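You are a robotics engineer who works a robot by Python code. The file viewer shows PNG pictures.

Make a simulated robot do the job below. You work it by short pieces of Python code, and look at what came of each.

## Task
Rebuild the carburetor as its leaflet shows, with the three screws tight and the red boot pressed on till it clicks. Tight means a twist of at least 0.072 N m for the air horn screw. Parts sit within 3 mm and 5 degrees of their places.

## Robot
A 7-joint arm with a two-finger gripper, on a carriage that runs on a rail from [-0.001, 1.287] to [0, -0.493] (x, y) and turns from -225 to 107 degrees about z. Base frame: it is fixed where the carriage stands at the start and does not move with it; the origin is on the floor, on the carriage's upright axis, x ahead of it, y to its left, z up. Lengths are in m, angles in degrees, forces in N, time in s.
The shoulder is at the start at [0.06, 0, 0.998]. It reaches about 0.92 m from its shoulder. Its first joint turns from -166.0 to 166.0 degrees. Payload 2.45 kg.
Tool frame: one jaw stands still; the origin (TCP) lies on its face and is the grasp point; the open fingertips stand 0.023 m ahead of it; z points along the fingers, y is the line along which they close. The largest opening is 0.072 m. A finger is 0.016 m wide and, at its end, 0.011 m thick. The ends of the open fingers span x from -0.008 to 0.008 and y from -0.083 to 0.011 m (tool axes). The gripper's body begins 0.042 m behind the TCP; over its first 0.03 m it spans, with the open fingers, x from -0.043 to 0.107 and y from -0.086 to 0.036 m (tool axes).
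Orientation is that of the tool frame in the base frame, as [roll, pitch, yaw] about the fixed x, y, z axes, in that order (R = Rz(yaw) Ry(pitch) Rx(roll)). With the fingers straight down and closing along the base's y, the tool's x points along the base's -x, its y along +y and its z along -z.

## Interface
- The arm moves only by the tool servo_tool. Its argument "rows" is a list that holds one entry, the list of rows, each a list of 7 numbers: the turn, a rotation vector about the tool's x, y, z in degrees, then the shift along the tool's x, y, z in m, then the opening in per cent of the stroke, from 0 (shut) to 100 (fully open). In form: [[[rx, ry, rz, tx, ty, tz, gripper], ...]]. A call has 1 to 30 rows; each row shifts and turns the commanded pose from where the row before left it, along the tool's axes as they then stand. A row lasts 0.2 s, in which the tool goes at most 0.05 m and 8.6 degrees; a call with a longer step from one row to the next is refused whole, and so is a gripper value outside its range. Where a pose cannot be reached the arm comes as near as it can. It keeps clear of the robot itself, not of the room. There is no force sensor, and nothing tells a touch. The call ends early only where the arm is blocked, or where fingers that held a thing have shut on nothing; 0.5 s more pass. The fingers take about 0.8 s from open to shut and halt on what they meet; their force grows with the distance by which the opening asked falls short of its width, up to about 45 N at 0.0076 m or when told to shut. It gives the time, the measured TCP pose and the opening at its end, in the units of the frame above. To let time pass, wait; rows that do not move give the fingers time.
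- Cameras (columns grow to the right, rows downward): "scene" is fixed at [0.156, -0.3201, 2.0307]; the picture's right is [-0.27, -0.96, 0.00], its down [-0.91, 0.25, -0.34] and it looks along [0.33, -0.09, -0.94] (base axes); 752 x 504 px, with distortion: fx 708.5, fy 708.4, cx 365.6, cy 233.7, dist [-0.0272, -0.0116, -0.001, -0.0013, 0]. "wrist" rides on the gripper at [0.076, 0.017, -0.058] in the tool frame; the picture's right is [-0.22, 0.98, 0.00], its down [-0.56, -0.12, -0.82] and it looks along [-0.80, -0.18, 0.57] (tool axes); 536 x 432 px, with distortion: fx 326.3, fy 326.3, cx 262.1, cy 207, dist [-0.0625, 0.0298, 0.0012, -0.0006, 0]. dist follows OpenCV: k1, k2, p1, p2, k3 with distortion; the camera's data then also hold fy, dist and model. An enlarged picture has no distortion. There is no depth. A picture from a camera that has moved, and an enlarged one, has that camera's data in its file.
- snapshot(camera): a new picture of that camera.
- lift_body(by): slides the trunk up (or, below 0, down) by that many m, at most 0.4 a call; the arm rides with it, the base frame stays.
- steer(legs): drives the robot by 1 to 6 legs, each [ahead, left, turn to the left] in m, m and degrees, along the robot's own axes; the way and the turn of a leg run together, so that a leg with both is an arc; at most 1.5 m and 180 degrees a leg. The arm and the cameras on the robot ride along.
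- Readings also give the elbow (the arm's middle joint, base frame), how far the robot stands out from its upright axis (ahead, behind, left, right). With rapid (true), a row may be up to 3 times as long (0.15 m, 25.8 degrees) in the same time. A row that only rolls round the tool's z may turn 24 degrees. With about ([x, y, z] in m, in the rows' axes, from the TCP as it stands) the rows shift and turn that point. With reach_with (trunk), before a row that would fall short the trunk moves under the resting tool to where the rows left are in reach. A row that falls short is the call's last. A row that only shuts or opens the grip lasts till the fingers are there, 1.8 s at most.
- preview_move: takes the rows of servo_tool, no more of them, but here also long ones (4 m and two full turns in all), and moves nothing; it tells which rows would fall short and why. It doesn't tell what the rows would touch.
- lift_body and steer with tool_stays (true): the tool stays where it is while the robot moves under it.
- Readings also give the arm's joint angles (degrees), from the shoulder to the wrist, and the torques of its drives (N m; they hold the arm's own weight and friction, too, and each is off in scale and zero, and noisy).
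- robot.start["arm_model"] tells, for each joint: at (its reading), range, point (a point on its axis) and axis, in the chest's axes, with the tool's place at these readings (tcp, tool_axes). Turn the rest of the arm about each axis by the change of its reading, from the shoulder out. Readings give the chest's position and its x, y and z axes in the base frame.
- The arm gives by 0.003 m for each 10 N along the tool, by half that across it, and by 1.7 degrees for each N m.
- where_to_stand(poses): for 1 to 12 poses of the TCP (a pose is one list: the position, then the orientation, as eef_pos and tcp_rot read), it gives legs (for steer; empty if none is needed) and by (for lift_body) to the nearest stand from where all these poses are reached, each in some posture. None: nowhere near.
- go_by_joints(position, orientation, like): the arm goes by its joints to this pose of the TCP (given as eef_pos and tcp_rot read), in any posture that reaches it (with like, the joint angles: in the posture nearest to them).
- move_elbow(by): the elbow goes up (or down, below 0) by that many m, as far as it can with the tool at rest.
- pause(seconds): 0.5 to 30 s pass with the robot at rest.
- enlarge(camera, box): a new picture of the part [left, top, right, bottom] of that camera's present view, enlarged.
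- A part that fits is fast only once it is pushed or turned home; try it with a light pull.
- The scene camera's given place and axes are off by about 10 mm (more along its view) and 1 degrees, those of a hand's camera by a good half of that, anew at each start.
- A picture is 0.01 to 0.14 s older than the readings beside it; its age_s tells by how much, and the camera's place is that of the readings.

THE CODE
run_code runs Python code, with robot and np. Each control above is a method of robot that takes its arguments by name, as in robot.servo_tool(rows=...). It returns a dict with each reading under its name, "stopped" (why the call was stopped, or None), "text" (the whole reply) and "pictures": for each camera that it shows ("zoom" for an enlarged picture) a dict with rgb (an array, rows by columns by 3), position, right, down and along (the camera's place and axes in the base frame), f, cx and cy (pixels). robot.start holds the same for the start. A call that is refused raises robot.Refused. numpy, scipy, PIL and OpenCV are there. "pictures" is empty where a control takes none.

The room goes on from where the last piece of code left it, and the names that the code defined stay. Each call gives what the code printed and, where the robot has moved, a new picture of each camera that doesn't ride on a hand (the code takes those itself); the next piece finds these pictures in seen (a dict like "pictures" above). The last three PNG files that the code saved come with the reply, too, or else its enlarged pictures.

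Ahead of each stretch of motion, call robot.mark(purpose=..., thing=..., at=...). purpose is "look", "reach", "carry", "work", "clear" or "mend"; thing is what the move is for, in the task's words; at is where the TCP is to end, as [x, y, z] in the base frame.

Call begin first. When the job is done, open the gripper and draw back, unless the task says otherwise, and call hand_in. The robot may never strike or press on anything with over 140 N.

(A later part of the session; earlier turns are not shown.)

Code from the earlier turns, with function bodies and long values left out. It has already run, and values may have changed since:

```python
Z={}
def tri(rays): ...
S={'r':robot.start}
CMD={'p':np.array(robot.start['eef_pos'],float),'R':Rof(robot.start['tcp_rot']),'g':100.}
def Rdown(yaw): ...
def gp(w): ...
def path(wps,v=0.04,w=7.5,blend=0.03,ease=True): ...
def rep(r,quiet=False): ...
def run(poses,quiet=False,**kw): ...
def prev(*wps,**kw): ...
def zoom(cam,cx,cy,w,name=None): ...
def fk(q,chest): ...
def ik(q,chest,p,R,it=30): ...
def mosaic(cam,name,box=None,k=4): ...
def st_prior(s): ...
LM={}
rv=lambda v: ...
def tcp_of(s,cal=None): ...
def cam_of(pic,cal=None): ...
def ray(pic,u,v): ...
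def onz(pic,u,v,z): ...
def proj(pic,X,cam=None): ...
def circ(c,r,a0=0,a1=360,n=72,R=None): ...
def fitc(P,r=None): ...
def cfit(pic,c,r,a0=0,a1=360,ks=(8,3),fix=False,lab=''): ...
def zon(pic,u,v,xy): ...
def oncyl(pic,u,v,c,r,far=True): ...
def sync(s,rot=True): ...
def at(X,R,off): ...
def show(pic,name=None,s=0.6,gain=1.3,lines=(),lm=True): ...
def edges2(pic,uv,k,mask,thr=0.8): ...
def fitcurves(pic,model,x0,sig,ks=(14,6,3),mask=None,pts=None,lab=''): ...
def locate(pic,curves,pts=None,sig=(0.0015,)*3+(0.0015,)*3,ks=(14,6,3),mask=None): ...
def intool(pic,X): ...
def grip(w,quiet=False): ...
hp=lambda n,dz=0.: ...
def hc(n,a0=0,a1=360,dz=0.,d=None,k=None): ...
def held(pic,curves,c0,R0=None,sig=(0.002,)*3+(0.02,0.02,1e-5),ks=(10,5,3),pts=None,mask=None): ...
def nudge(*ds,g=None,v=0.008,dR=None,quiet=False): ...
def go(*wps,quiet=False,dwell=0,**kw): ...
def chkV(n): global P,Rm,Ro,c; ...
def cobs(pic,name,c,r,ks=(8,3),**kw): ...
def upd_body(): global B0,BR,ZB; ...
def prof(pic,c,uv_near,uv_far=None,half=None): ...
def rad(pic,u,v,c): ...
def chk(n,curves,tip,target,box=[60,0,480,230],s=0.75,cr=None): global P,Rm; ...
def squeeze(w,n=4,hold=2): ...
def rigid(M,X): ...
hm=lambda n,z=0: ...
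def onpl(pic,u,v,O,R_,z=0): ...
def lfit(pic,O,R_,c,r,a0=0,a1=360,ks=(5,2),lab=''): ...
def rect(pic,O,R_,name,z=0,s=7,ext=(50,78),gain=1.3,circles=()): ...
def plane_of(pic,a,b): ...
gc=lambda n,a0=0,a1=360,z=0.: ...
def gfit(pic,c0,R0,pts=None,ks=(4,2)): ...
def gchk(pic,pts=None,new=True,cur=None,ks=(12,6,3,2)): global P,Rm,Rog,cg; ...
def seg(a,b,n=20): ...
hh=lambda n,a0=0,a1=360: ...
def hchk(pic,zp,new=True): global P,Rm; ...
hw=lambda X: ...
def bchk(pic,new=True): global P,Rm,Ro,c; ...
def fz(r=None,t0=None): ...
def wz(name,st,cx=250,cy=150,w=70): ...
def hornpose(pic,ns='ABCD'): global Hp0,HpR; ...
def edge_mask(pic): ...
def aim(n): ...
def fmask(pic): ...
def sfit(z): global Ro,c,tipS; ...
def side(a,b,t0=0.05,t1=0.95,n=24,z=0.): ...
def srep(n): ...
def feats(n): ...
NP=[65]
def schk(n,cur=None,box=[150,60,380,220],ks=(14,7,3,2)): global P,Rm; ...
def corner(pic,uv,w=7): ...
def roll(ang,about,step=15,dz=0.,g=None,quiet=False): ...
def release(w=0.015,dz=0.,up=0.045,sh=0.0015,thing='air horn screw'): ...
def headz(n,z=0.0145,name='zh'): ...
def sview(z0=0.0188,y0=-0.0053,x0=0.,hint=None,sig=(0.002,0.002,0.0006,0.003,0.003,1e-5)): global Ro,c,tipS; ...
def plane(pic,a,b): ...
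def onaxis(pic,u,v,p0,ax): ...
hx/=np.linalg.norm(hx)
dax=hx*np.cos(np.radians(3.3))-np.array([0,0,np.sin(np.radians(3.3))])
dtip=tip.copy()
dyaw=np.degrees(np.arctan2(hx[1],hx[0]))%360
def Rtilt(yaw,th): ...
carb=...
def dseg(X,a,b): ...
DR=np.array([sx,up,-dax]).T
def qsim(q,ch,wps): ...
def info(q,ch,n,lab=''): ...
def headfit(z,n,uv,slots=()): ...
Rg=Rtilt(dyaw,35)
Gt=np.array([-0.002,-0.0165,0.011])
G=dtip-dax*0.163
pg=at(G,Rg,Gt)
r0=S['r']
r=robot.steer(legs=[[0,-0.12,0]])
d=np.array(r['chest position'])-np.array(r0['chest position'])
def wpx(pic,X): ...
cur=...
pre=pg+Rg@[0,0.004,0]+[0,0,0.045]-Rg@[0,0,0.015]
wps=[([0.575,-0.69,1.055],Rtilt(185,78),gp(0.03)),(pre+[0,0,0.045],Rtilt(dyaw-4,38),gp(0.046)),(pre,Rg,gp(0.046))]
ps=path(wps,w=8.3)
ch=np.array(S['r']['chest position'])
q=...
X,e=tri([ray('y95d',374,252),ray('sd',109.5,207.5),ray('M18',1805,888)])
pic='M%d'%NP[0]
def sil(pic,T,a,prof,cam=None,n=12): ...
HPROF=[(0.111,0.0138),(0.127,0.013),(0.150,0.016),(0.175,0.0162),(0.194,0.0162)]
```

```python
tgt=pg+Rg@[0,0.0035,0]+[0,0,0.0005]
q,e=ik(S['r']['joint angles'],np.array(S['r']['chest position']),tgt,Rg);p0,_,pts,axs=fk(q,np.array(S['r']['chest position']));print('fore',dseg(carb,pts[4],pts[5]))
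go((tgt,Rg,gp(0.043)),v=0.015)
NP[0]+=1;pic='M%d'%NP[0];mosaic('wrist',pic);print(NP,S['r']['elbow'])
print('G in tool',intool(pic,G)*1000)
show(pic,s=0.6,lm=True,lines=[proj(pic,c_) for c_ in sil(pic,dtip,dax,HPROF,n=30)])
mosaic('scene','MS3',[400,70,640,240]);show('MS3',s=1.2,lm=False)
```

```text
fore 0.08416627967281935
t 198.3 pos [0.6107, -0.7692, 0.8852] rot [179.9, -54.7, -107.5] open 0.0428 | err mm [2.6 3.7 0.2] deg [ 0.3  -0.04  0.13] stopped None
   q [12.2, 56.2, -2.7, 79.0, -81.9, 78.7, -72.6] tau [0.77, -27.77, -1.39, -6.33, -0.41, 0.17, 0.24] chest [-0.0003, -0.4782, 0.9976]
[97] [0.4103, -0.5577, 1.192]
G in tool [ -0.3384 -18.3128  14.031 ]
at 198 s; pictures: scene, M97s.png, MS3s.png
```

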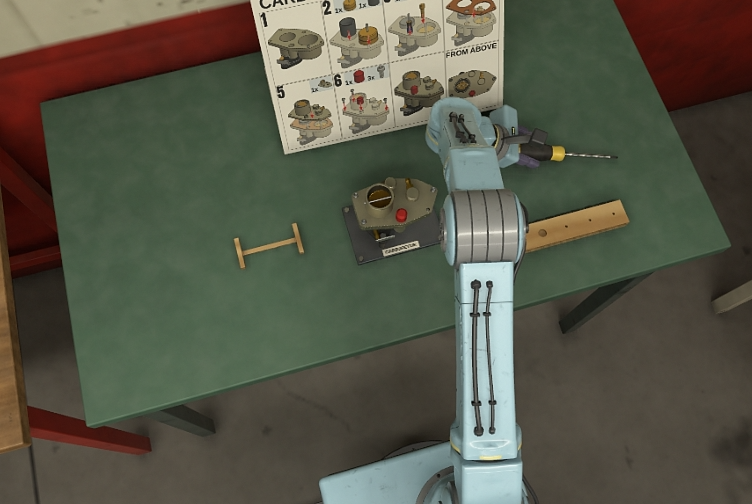

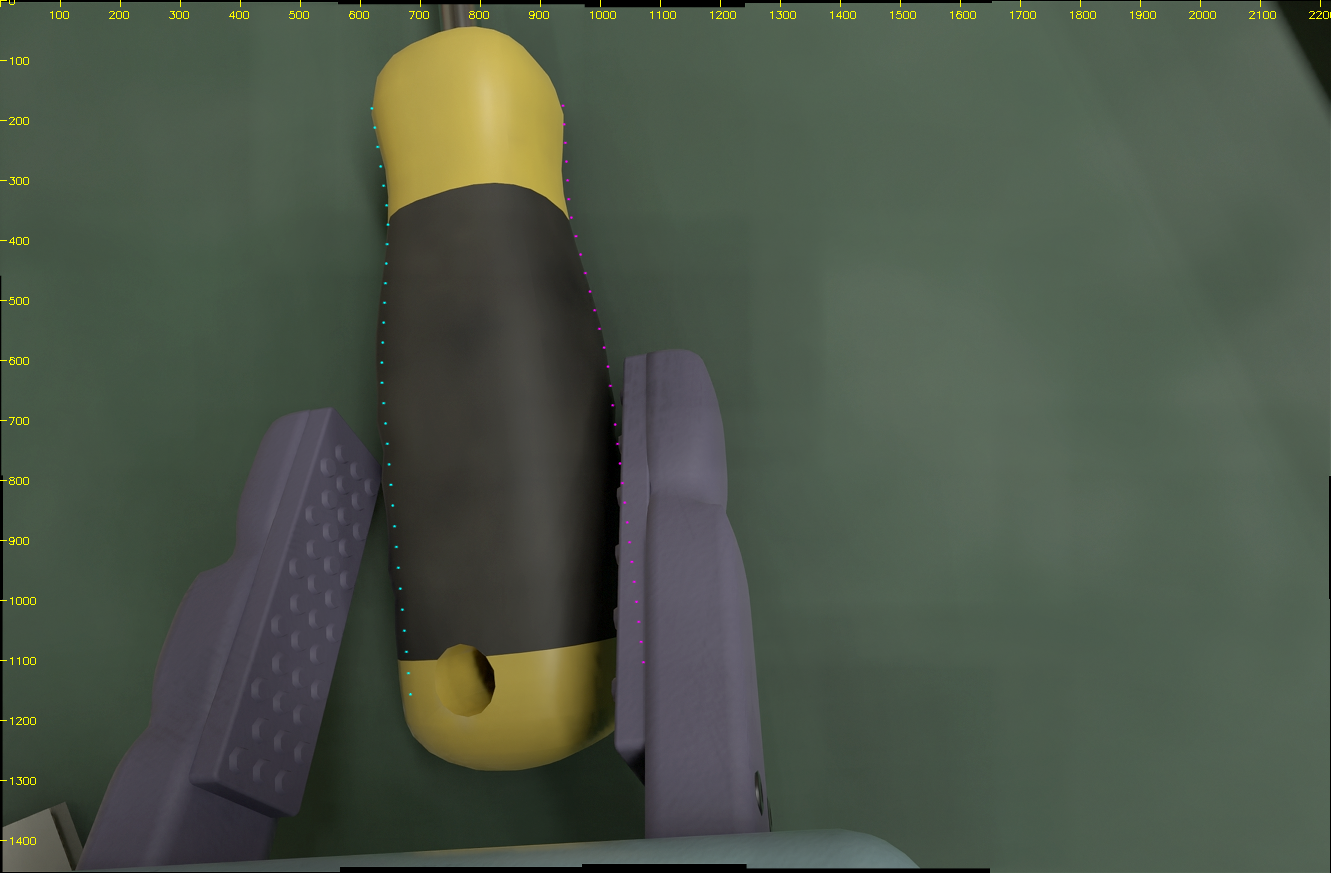

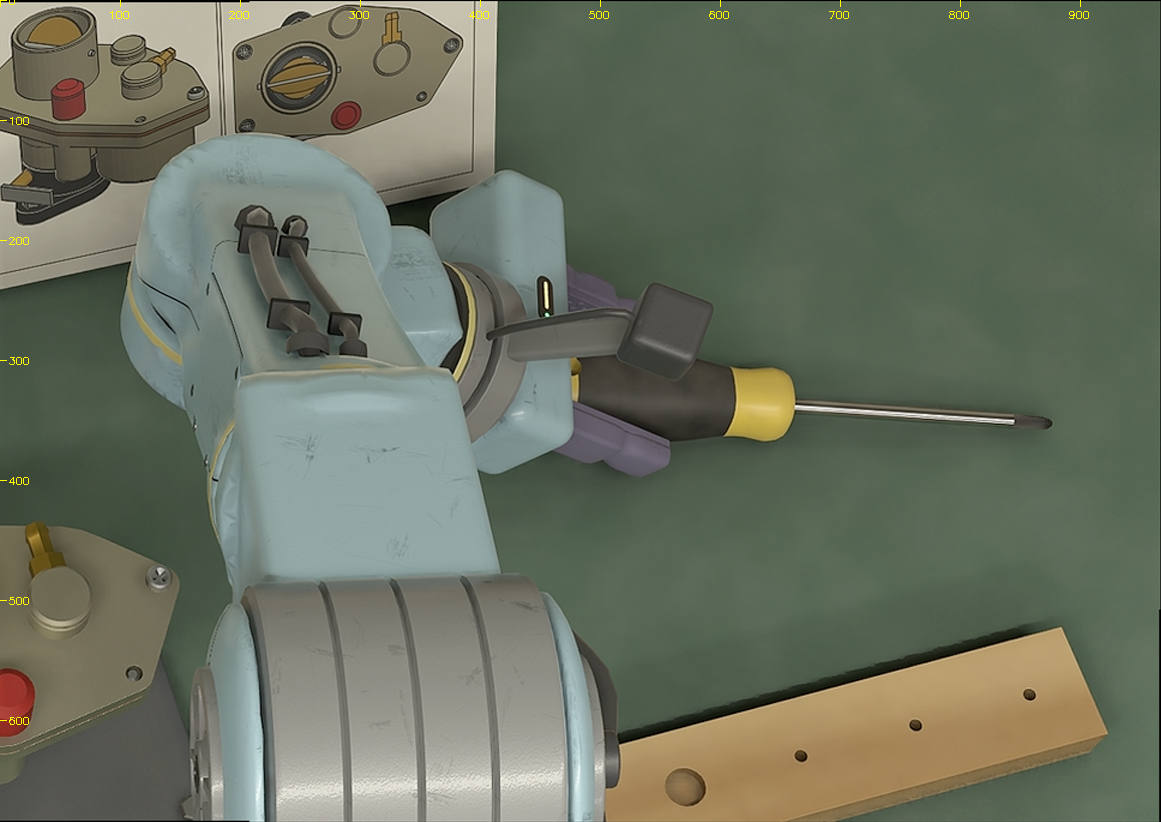

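```python
d=(hx*0.0025+Rg@[0,-0.002,0]+[0,0,-0.0014])*1000
nudge(d,g=gp(0.039))
run([(CMD['p'],CMD['R'],gp(w)) for w in (0.0355,0.0300,0.0300,0.0300)])
GRASP=(CMD['p'].copy(),CMD['R'].copy(),S['r'])
NP[0]+=1;pic='M%d'%NP[0];mosaic('wrist',pic);print(NP,S['r']['elbow'])
print('G in tool',intool(pic,G)*1000)
show(pic,s=0.6,lm=True,lines=[proj(pic,c_) for c_ in sil(pic,dtip,dax,HPROF,n=30)])
zoom('scene',563,153,125,'sd2');show('sd2',s=1.3,lm=False,lines=[proj('sd2',c_) for c_ in sil('sd2',dtip,dax,[(0.0,0.0025),(0.1,0.0025)])])
```

```text
t 199.1 pos [0.6109, -0.7735, 0.883] rot [179.9, -54.7, -107.5] open 0.0387 | err mm [ 1.6  2.4 -0.6] deg [ 0.3  -0.04  0.13] stopped None
   q [12.5, 56.4, -2.7, 78.7, -81.9, 78.5, -72.7] tau [1.1, -27.9, -1.06, -6.73, -0.49, 0.07, 0.22] chest [-0.0003, -0.4783, 0.9976]
t 200.3 pos [0.611, -0.7736, 0.883] rot [179.9, -54.7, -107.5] open 0.0329 | err mm [ 1.7  2.3 -0.6] deg [ 0.3  -0.04  0.13] stopped None
   q [12.5, 56.4, -2.7, 78.7, -81.9, 78.5, -72.7] tau [0.47, -28.03, -1.24, -6.64, -0.34, 0.15, 0.26] chest [-0.0003, -0.4783, 0.9976]
[98] [0.4103, -0.5626, 1.1907]
G in tool [ -1.2787 -17.1721  10.4817]
at 200 s; pictures: scene, M98s.png, sd2.png, sd2s.png
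```

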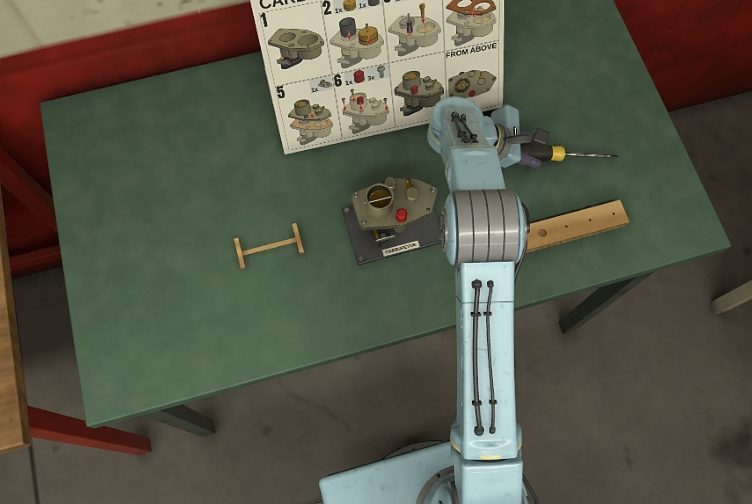

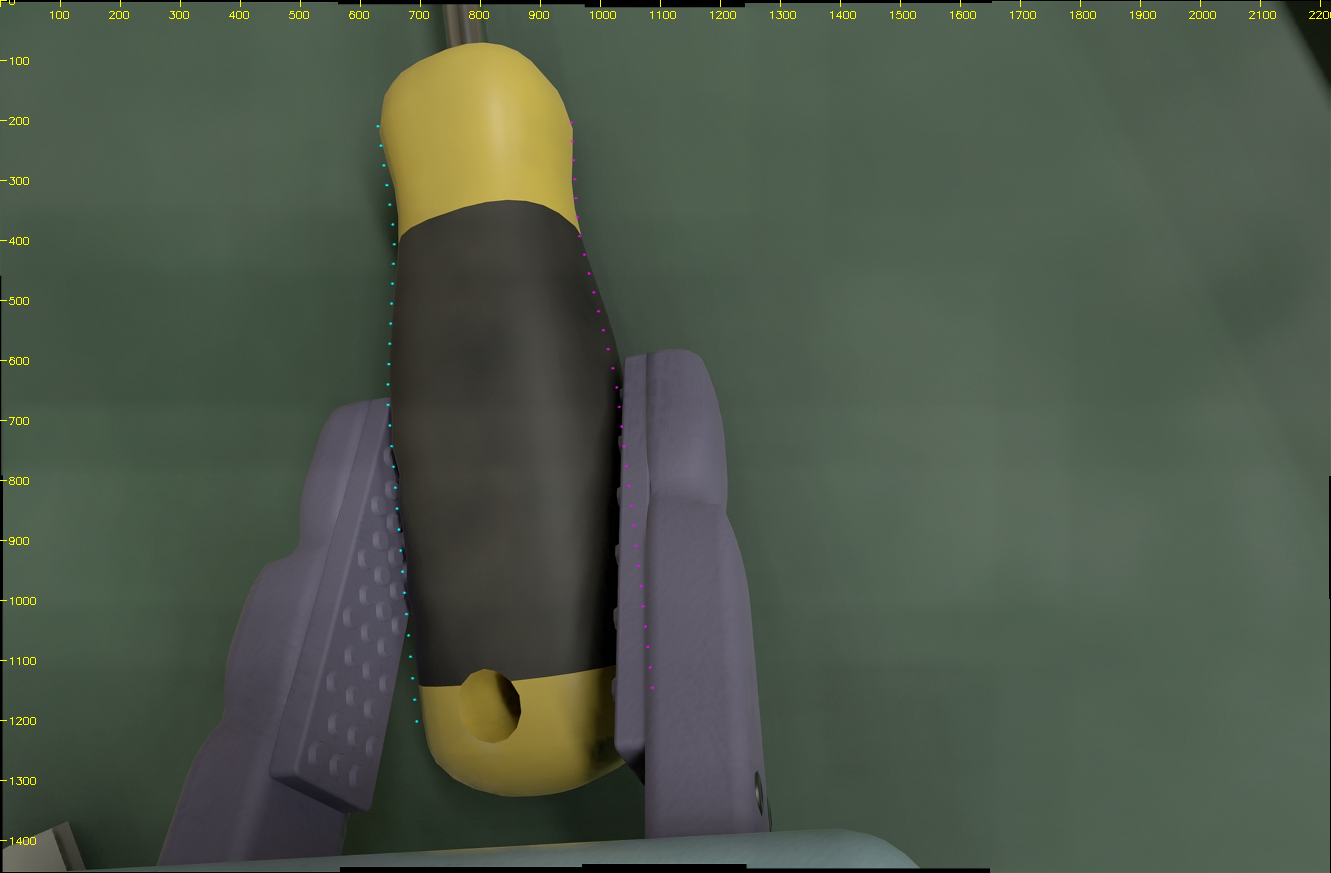

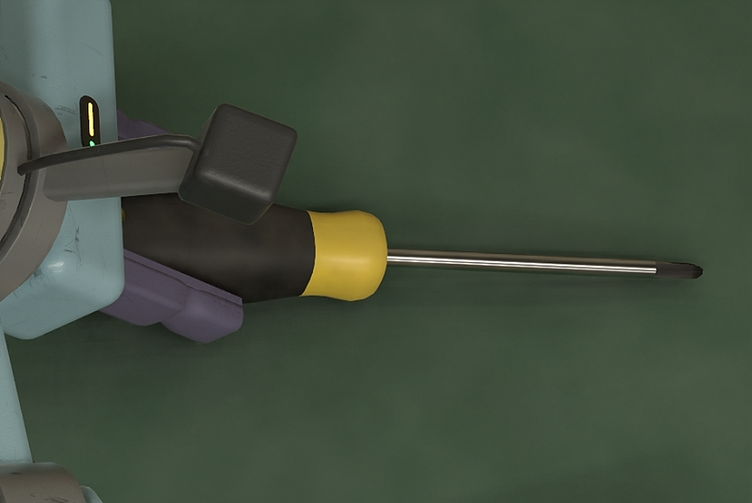

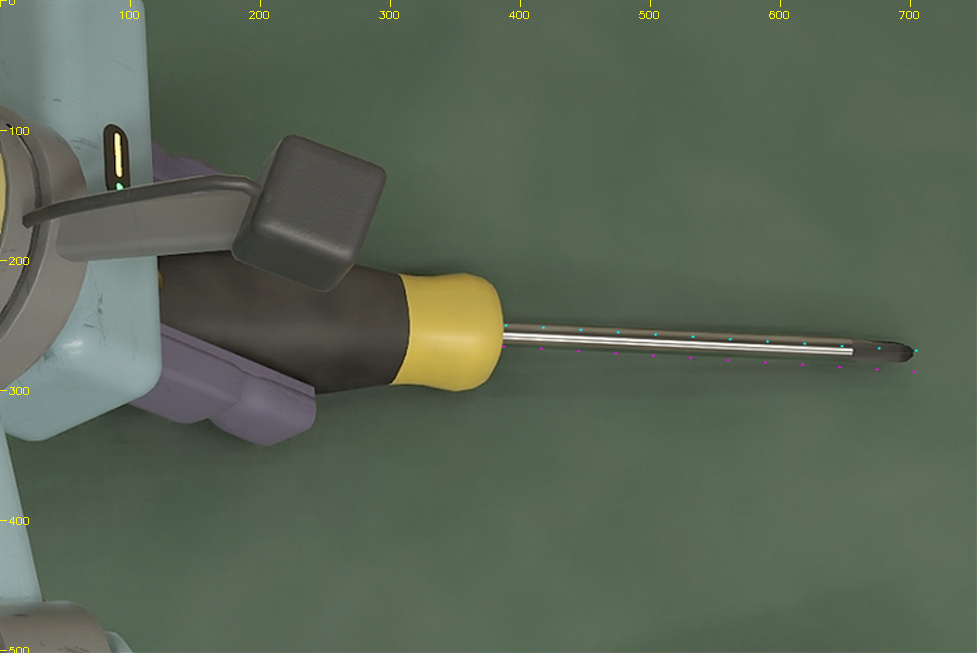

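```python
def wings(T,R_,rho,L=0.015):
    out=[]
    for k in range(4):
        a=np.radians(rho+90*k);w=R_@[np.cos(a),np.sin(a),0];zz=R_[:,2]
        out.append(np.vstack([seg(T+w*0.0007,T+w*0.0025+zz*0.0035,6),seg(T+w*0.0025+zz*0.0035,T+w*0.0025+zz*L,14)]))
    return out
print(onaxis('y73t',283,293,dtip,dax),onaxis('y73t',345,245,dtip,dax),onaxis('y73t',385,100,dtip,dax),onaxis('y73t',245,62,dtip,dax),onaxis('y73t',410,85,dtip,dax))
for rho in (108,90):
    show('y73t',name='w%d'%rho,s=1.3,lm=False,gain=1.8,lines=[proj('y73t',w) for w in wings(dtip,DR,rho)])
```

```text
(np.float64(-0.0011932262764755785), np.float64(-0.00010944537761508123)) (np.float64(-0.005097118065083745), np.float64(-0.0018780492034411245)) (np.float64(-0.01454891346356365), np.float64(-0.0021422875477684388)) (np.float64(-0.015740960798344368), np.float64(0.0026081020852422015)) (np.float64(-0.01568171456458085), np.float64(-0.0028261305641599723))
at 200 s; pictures: w108.png, w90.png
```

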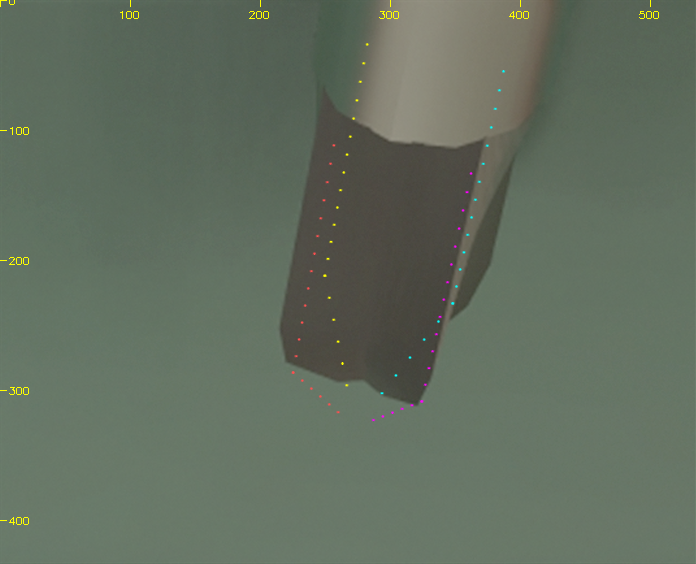

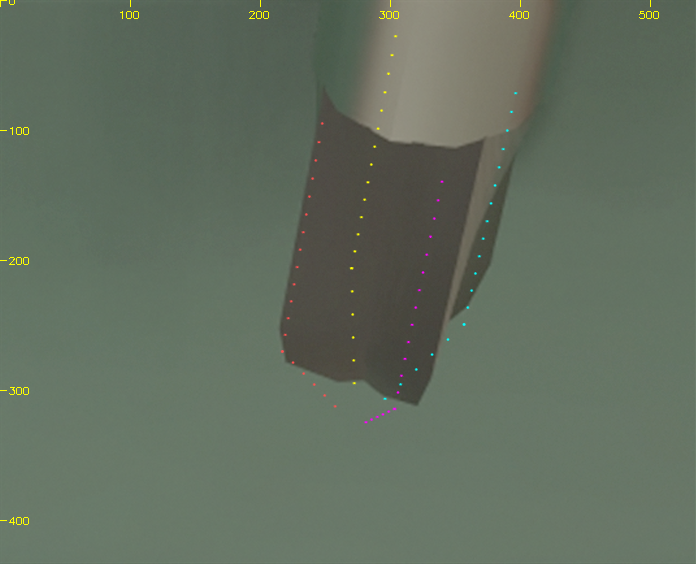

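```python
tipW=onz('sd2',703,271,dtip[2]);Tt=intool('M98',tipW);Gt=np.array([-0.0013,-0.0164,0.0105]);aT=(Tt-Gt)/np.linalg.norm(Tt-Gt);print(Tt*1000,aT,np.linalg.norm(Tt-Gt))
def Rdrv(yaw,a):
    """tool orientation that makes the tool-frame axis a point straight down"""
    a=a/np.linalg.norm(a);k=np.cross(a,[0,0,1.]);s=np.linalg.norm(k)
    return Rdown(yaw)@(rv(k/s*np.arcsin(s)) if s>1e-9 else np.eye(3))
Rv=Rdrv(274,aT);print(Rv@aT)
topC=hp('C',0.014);hv=at(topC+[0,0,0.025],Rv,Tt)
robot.mark(purpose='carry',thing='screwdriver',at=at(topC-[0,0,0.003],Rv,Tt).tolist())
p=CMD['p'].copy()
wps=[(p+[0,0,0.05],Rg,None),([0.60,-0.725,1.08],Rtilt(260,68),None),(hv+[0.004,-0.03,0.01],Rtilt(272,114),None),(hv,Rv,None)]
ps=path(wps,w=7.5);q=np.array(S['r']['joint angles']);ch=np.array(S['r']['chest position'])
for i,(p_,R_,g_) in enumerate(ps):
    q,e=ik(q,ch,p_,R_);p0,_,pts,axs=fk(q,ch)
    if i%2==0 or i==len(ps)-1: print(i,np.round(q),'fore %.3f drv %.3f'%(dseg(carb,pts[4],pts[5]),dseg(carb,p_+R_@Gt,p_+R_@Tt)),np.round(p_+R_@Tt,3))
prev(*wps)
```

```text
[ 85.0743 -18.8293 148.7147] [ 0.5299 -0.0149  0.8479] 0.16300216795150255
[-0. -0. -1.]
0 [ 13.  55.  -3.  79. -82.  79. -75.] fore 0.096 drv 0.241 [ 0.575 -0.944  0.888]
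2 [ 16.  46.   1.  79. -75.  80. -85.] fore 0.153 drv 0.212 [ 0.58  -0.927  0.931]
4 [  22.   38.    9.   77.  -64.   82. -100.] fore 0.227 drv 0.192 [ 0.588 -0.892  0.954]
6 [  27.   34.   15.   74.  -53.   88. -114.] fore 0.294 drv 0.183 [ 0.593 -0.841  0.973]
8 [  32.   30.   21.   72.  -43.   96. -125.] fore 0.335 drv 0.165 [ 0.586 -0.771  0.981]
10 [  36.   28.   26.   71.  -34.  104. -134.] fore 0.367 drv 0.122 [ 0.578 -0.694  0.997]
12 [  40.   27.   30.   72.  -25.  111. -140.] fore 0.381 drv 0.051 [ 0.567 -0.61   1.017]
14 [  41.   27.   32.   75.  -20.  111. -142.] fore 0.364 drv 0.025 [ 0.56  -0.565  1.01 ]
15 rows: every row is in reach
at 200 s; pictures: scene
```

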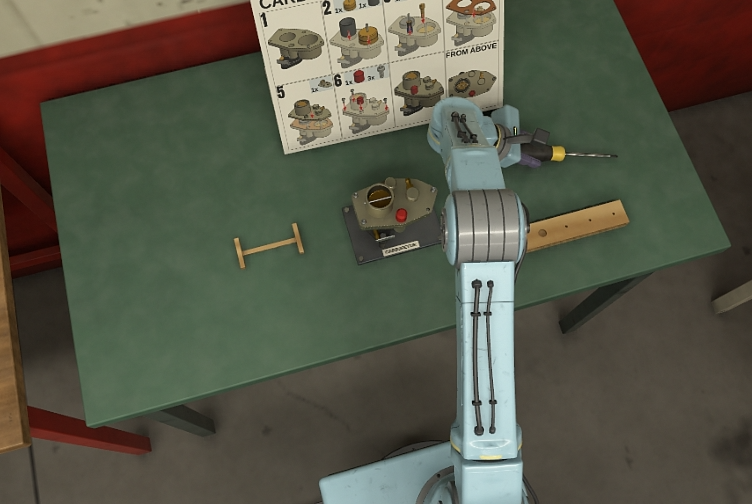

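```python
go(*wps,w=5.5,v=0.03)
NP[0]+=1;pic='M%d'%NP[0];mosaic('wrist',pic);print(NP,S['r']['elbow'])
P,Rm=tcp_of(pic)
show(pic,s=0.6,lm=False,lines=[proj(pic,c_) for c_ in sil(pic,P+Rm@Tt,Rm@aT,HPROF,n=30)+[hw(side(a,b)[0]) for a,b in ['AB','BJ','PA']]+[hw(circ(hm('V',33.2),0.023))]])
def sz(X,w=60,name=None):
    u,v=proj('S0',X);name=name or 's%d'%NP[0];zoom('scene',u,v,w,name);return name
z=sz(P+Rm@(Tt-aT*0.03),110);show(z,s=1.5,lm=False,lines=[proj(z,c_) for c_ in sil(z,P+Rm@Tt,Rm@aT,[(0,0.0025),(0.1,0.0025)])+[circ(topC,0.0029,n=20)]])
```

```text
t 204.8 pos [0.5473, -0.5727, 1.1819] rot [179.1, 32.2, -86.0] open 0.0329 | err mm [3.  0.1 0.7] deg [ 0.21 -0.08  0.23] stopped None
   q [40.8, 27.2, 32.3, 74.9, -19.5, 111.2, -142.2] tau [0.92, -20.46, 2.44, -7.95, 1.05, 0.18, -0.03] chest [-0.0001, -0.4784, 0.998]
[99] [0.2332, -0.6092, 1.3461]
at 205 s; pictures: scene, M99s.png, s99.png, s99s.png
```

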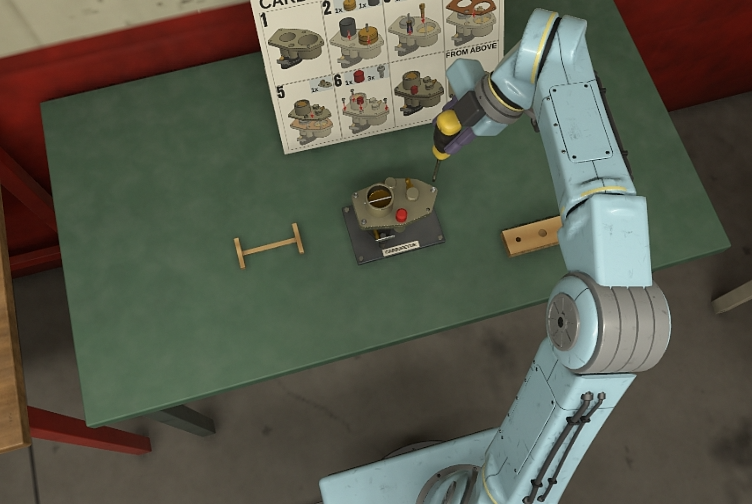

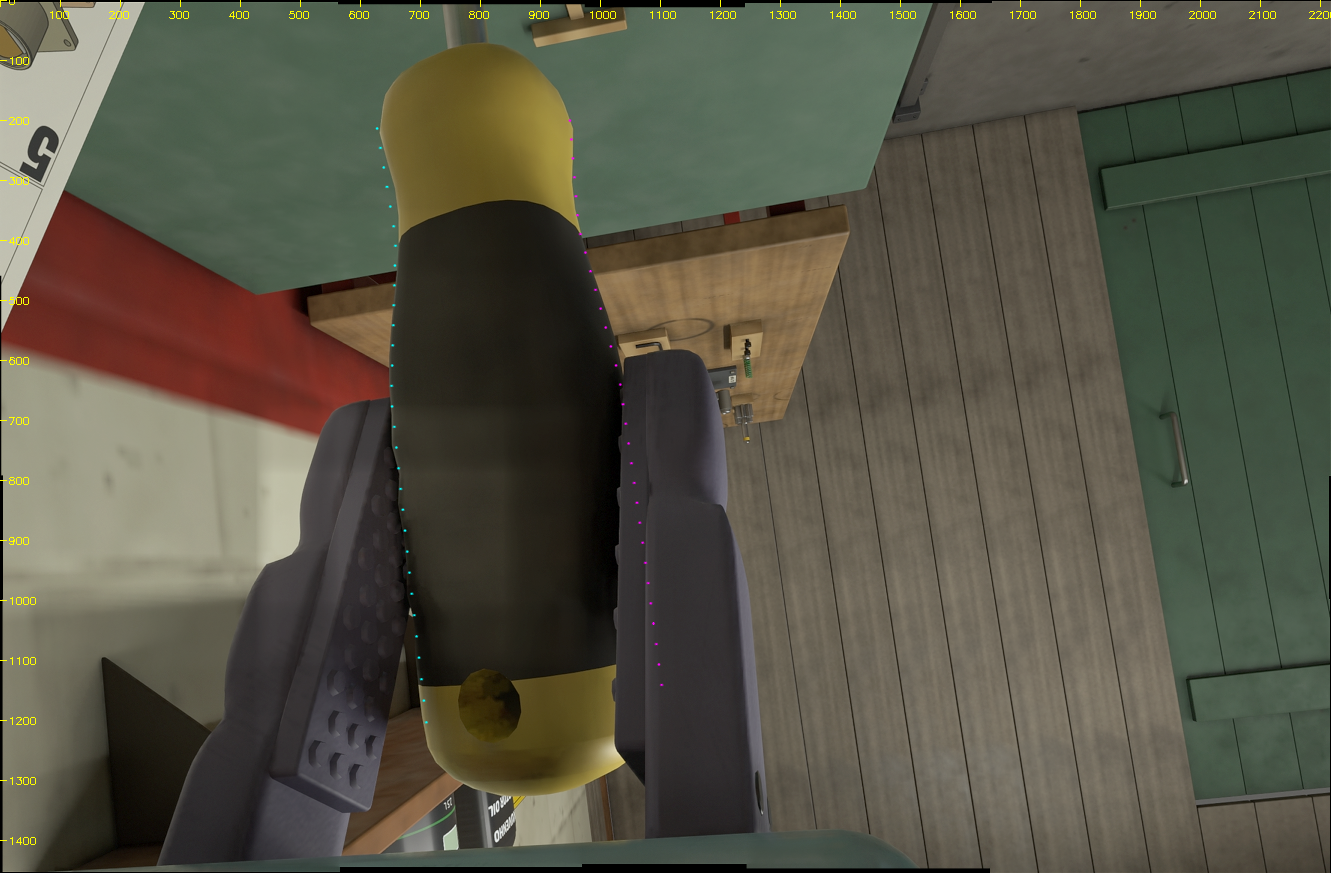

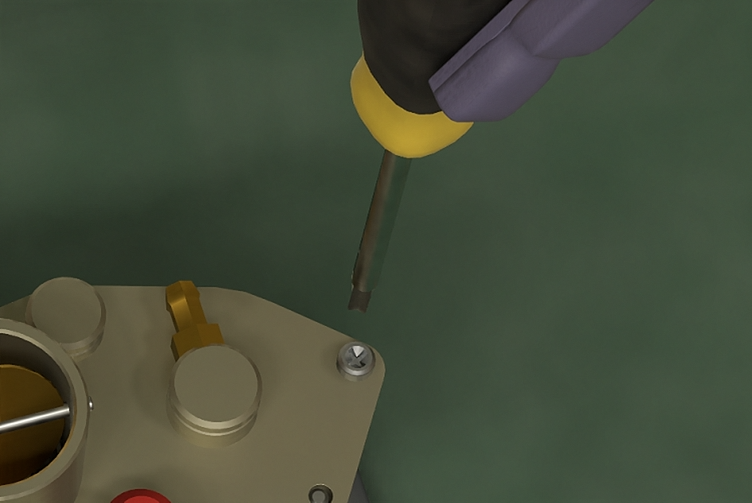

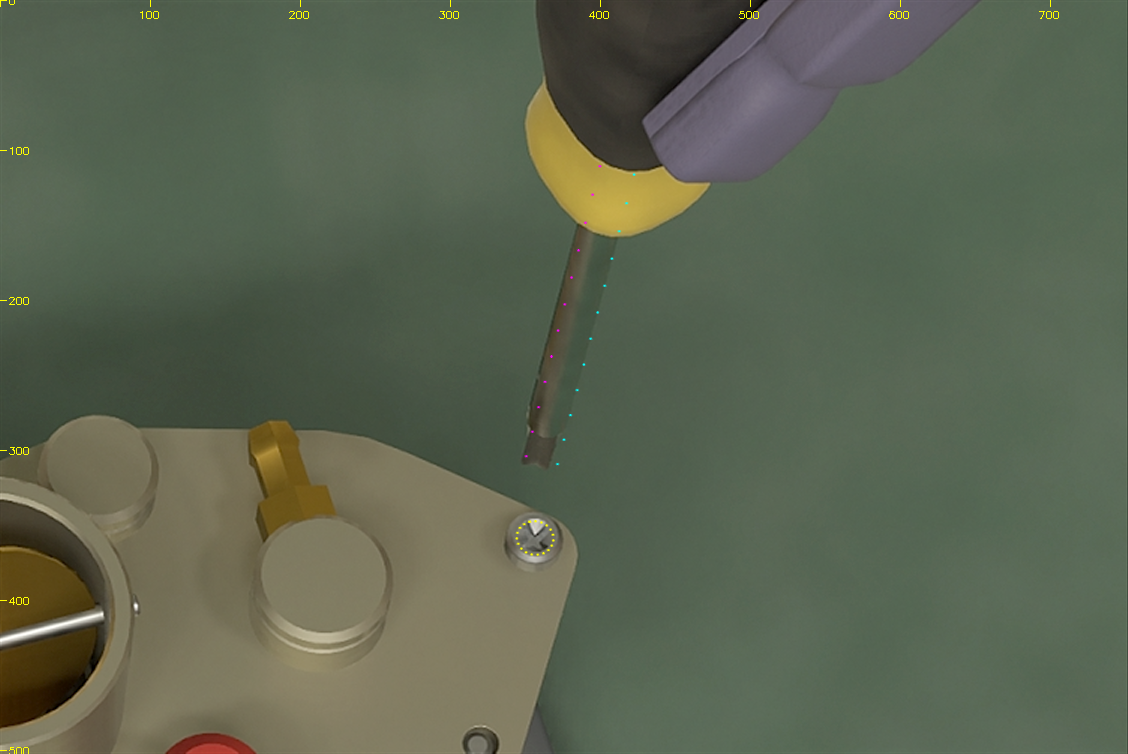

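```python
def Rw(az): return rv([0,0,np.radians(az)])
def tipview(n,T,az,w=24):
    z=sz((T+hp(n,0.014))/2,w,'t%d'%NP[0])
    show(z,s=1.3,gain=1.6,lm=False,lines=[proj(z,c_) for c_ in wings(T,Rw(az),0)+[circ(hp(n,0.014),0.0029,n=30)]]);return z
T=P+Rm@Tt;print((T-topC)*1000);z=tipview('C',T,291)
```

```text
[ 2.2243  0.9109 25.7647]
at 205 s; pictures: t99.png, t99s.png
```

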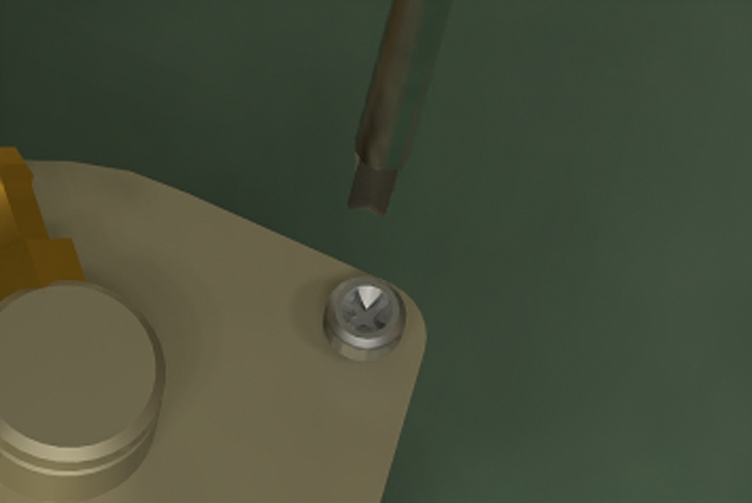

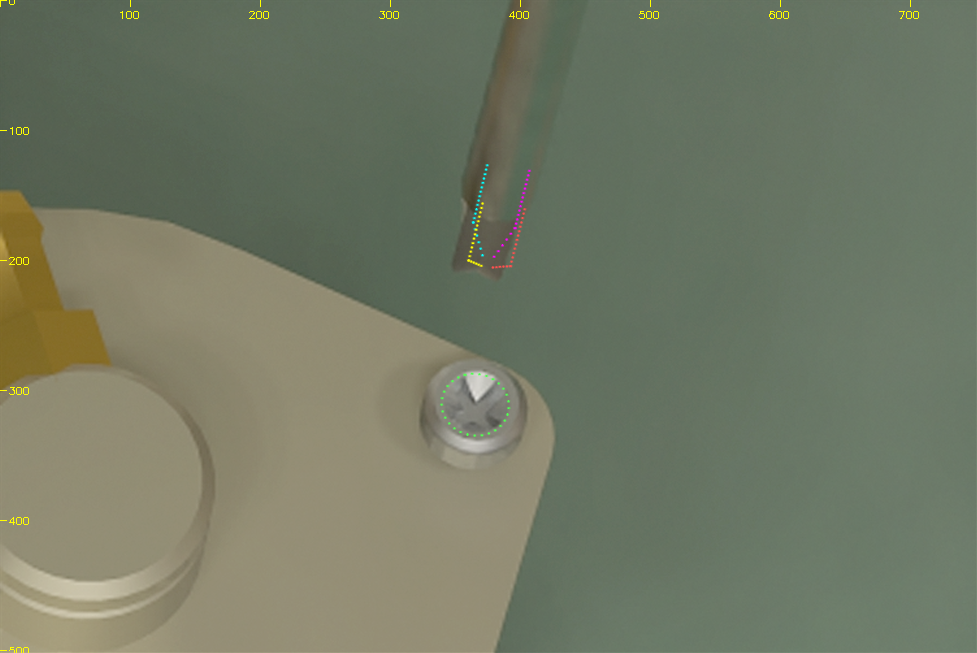

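```python
T2=onz(z,*(proj(z,T)+[-10,6]),T[2]);e=(T2-topC)*1000;print(e)
nudge([-e[0]+0.2,-e[1]+0.5,-13],[0,0,-9.5],v=0.01)
def tnow(k=None):
    NP[0]+=1;pic='M%d'%NP[0];mosaic('wrist',pic,k or [120,0,330,330]);P,Rm=tcp_of(pic);return pic,P,Rm
pic,P,Rm=tnow();T=P+Rm@Tt;print((T-topC)*1000);z=tipview('C',T,291)
```

```text
[ 1.8326  2.1879 25.7647]
t 206.0 pos [0.5439, -0.5742, 1.1596] rot [179.1, 32.2, -86.0] open 0.0329 | err mm [1.2 0.3 0.9] deg [ 0.21 -0.08  0.23] stopped None
   q [41.3, 27.3, 31.8, 78.7, -17.2, 106.5, -141.8] tau [0.3, -19.69, 3.08, -8.57, 0.9, 0.19, -0.09] chest [-0.0003, -0.4783, 0.998]
[-0.25   -1.2799  3.3721]
at 206 s; pictures: scene, t100.png, t100s.png
```

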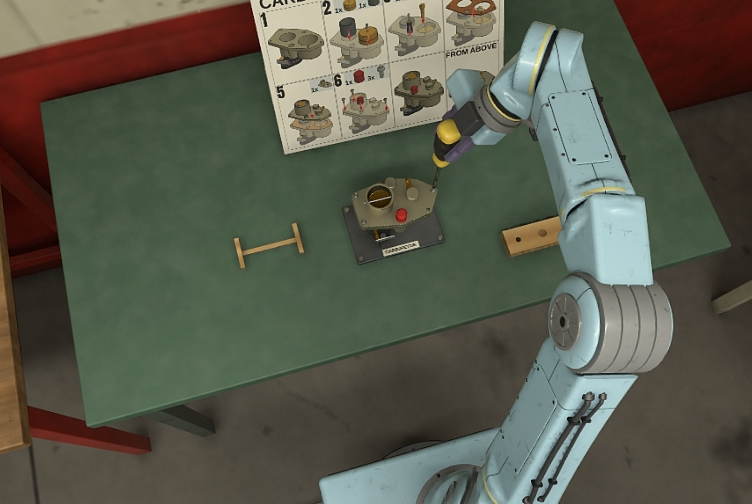

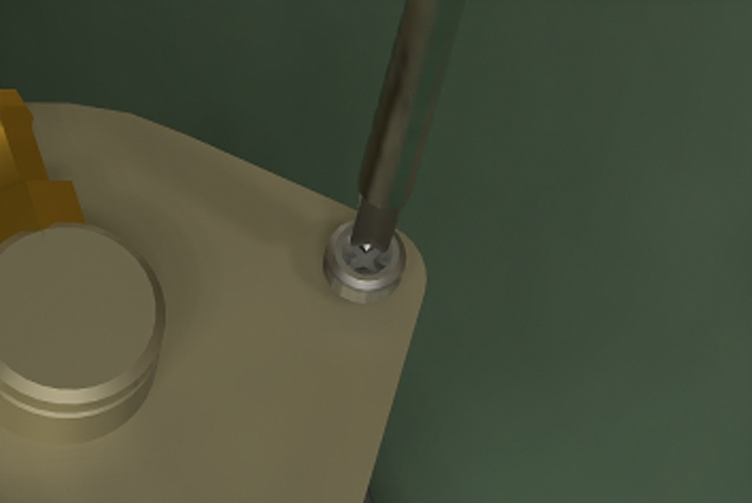

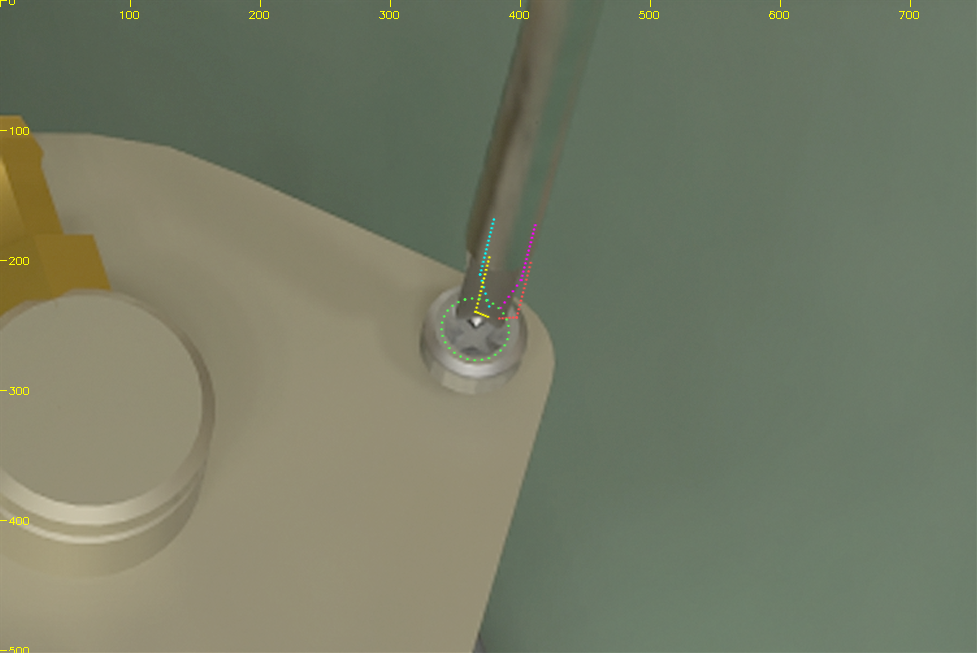

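```python
T2=onz(z,*(proj(z,T)+[-12.5,3]),T[2]);print((T2-topC)*1000);TB=T2-T
tau0=np.array(S['r']['joint torques'])
def wrench(r=None,t0=None,Tt_=None):
    """force on the driver's tip (world) and twist about the vertical, from the drive torques"""
    r=r or S['r'];t0=tau0 if t0 is None else t0;Tt_=Tt if Tt_ is None else Tt_
    p0,R0,pts,axs=fk(r['joint angles'],np.array(r['chest position']));J=np.c_[np.cross(axs,p0+R0@Tt_-pts),axs[:,2]]
    w=1/np.array([.4,.5,.3,.3,.08,.08,.05]);d=-(np.array(r['joint torques'])-t0)
    return np.round(np.linalg.lstsq(J*w[:,None],d*w,rcond=None)[0],2)
nudge([0.1,0,-7.2],v=0.004)
pic,P,Rm=tnow();T=P+Rm@Tt+TB;print((T-topC)*1000,wrench());z=tipview('C',T,291)
```

```text
[-0.2233  0.1777  3.3721]
t 207.0 pos [0.5432, -0.5743, 1.153] rot [179.3, 32.2, -85.9] open 0.0329 | err mm [0.4 0.2 1.5] deg [ 0.22 -0.25  0.23] stopped None
   q [41.3, 27.4, 31.7, 79.7, -16.4, 104.9, -141.5] tau [1.39, -18.18, 2.78, -7.23, 0.68, 0.11, -0.06] chest [-0.0004, -0.4783, 0.998]
[-0.3532  0.3629 -3.4294] [ 0.28 -0.21  3.2   0.01]
at 207 s; pictures: scene, t101.png, t101s.png
```

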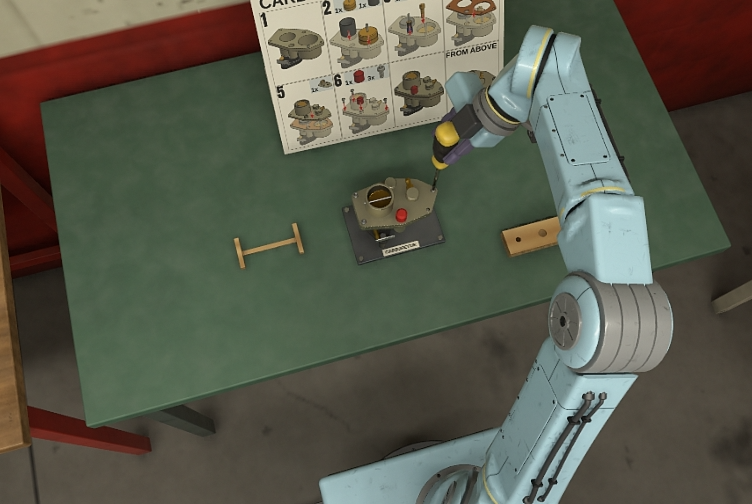

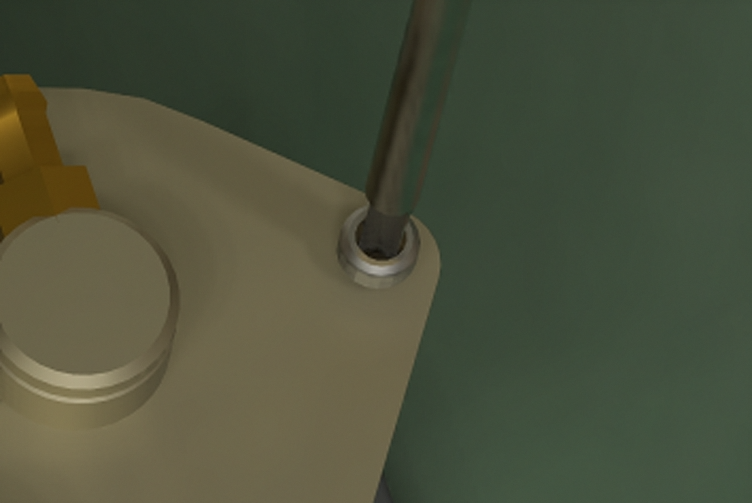

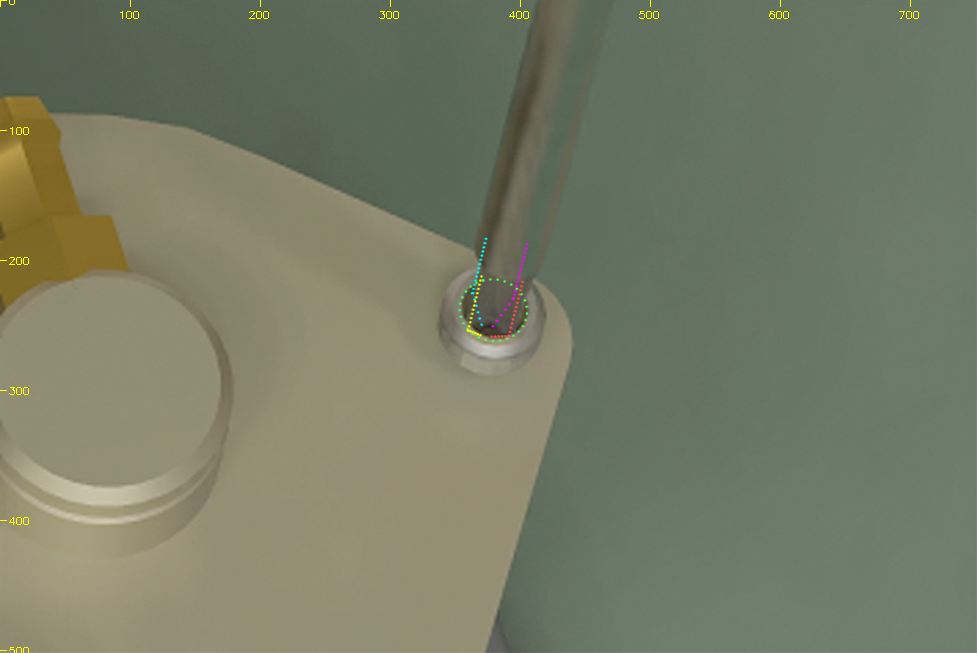

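```python
robot.mark(purpose='work',thing='air horn screw',at=(topC+[-0.016,0,0.168]).tolist())
def pivot(ang,dz=0.,step=2.,pre=0.,Gp=None,sh=(0,0,0)):
    Gp=Gt if Gp is None else np.array(Gp);X=CMD['p']+CMD['R']@Gp;n=max(1,int(np.ceil(abs(ang)/step)));ps=[]
    if pre: X=X-[0,0,pre];ps.append((X-CMD['R']@Gp,CMD['R'],CMD['g']))
    for s in np.linspace(0,1,n+1)[1:]:
        R_=CMD['R']@rv([0,np.radians(ang*s),0]);ps.append((X+(np.array(sh)-[0,0,dz])*s-R_@Gp,R_,CMD['g']))
    return run(ps)
pivot(6,dz=0.0005,pre=0.0015)
pic,P,Rm=tnow();T=P+Rm@Tt+TB;print((T-topC)*1000,wrench());z=tipview('C',topC-[0,0,0.003],291)
show(pic,s=0.6,lm=False,lines=[proj(pic,c_) for c_ in sil(pic,P+Rm@Tt,Rm@aT,HPROF,n=30)])
```

```text
t 208.1 pos [0.5422, -0.574, 1.1528] rot [179.4, 26.9, -85.7] open 0.0329 | err mm [-0.5 -0.4  2.6] deg [ 0.92 -0.25  0.32] stopped None
   q [39.4, 25.9, 30.8, 80.2, -19.4, 102.9, -139.3] tau [1.9, -16.09, 0.92, -5.88, 0.08, -0.59, -0.06] chest [-0.0007, -0.478, 0.998]
[  0.4811 -14.6147  -3.3359] [-0.97  1.13  9.02  0.07]
at 208 s; pictures: scene, t102.png, t102s.png, M102s.png
```

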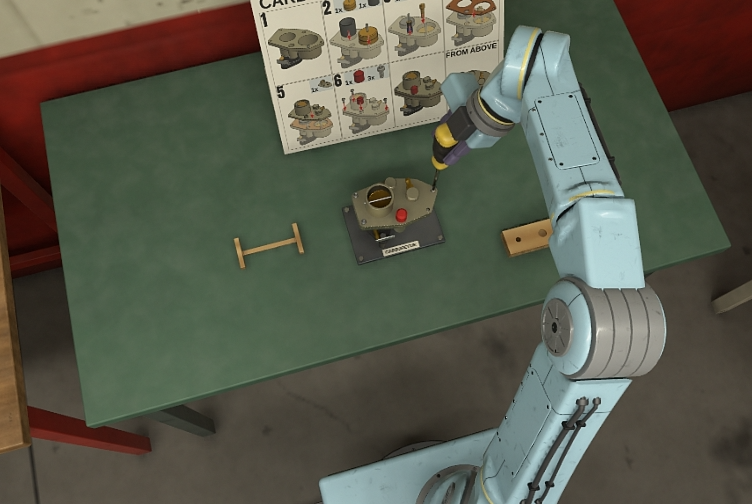

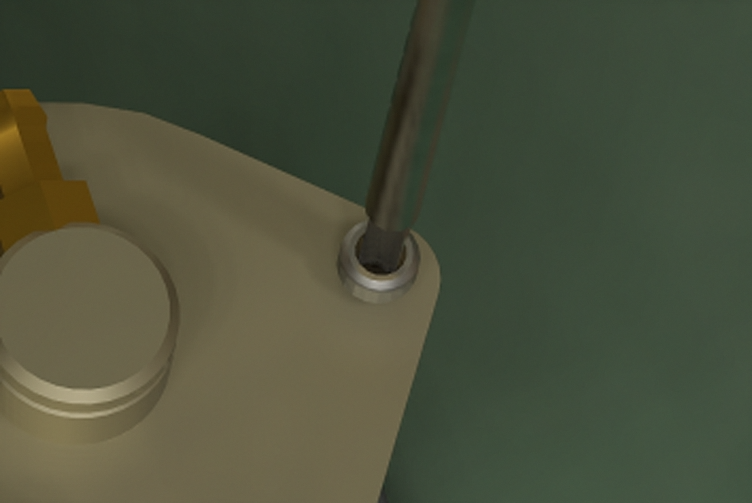

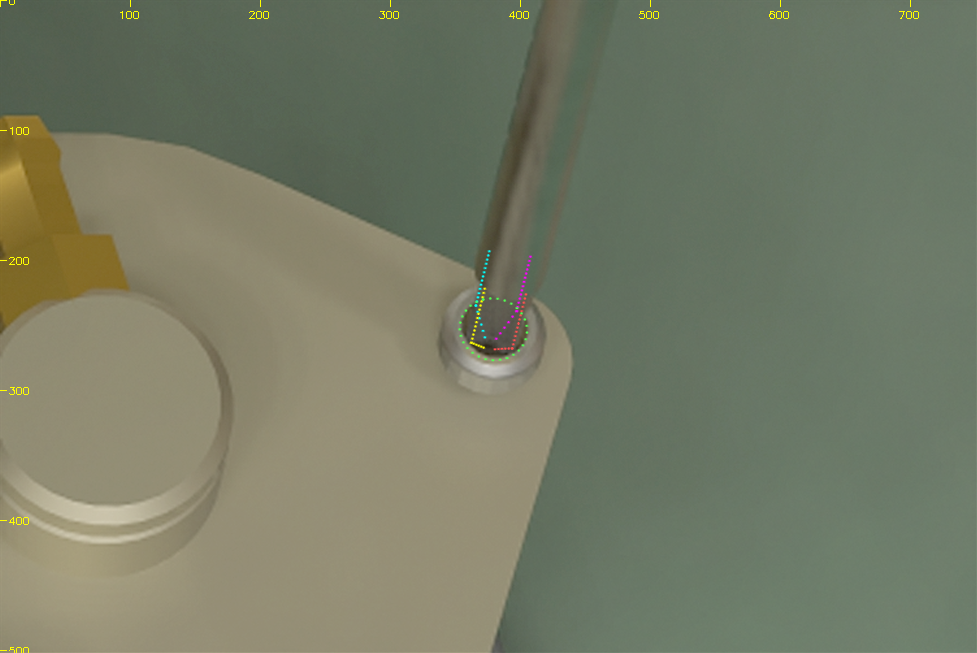

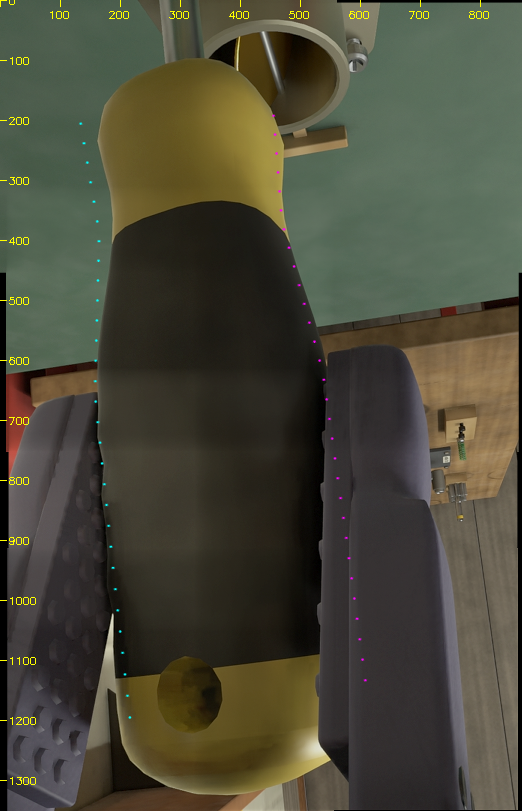

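```python
pivot(15,dz=0.0010,step=2.5)
pic,P,Rm=tnow([100,0,400,330]);TIPC=topC-[0,0,0.0032]
Tt=intool(pic,TIPC-TB);aT=(Tt-Gt)/np.linalg.norm(Tt-Gt);print(Tt*1000,np.linalg.norm(Tt-Gt),np.degrees(np.arcsin(aT[:2])),wrench());z=tipview('C',TIPC,291)
show(pic,s=0.6,lm=False,lines=[proj(pic,c_) for c_ in sil(pic,P+Rm@Tt,Rm@aT,HPROF,n=30)])
```

```text
t 209.8 pos [0.5429, -0.569, 1.1542] rot [179.7, 11.5, -85.3] open 0.0317 | err mm [0.3 2.1 3.8] deg [ 0.54 -0.52  0.51] stopped None
   q [33.5, 22.4, 28.1, 81.9, -28.6, 96.9, -131.7] tau [2.02, -15.79, 1.08, -5.37, 0.12, -0.25, -0.04] chest [-0.0005, -0.4782, 0.998]
[ 32.4227 -17.4892 169.7283] 0.16276383921745702 [11.9576 -0.3834] [-0.21  1.55  9.56  0.03]
at 210 s; pictures: scene, t103.png, t103s.png, M103s.png
```

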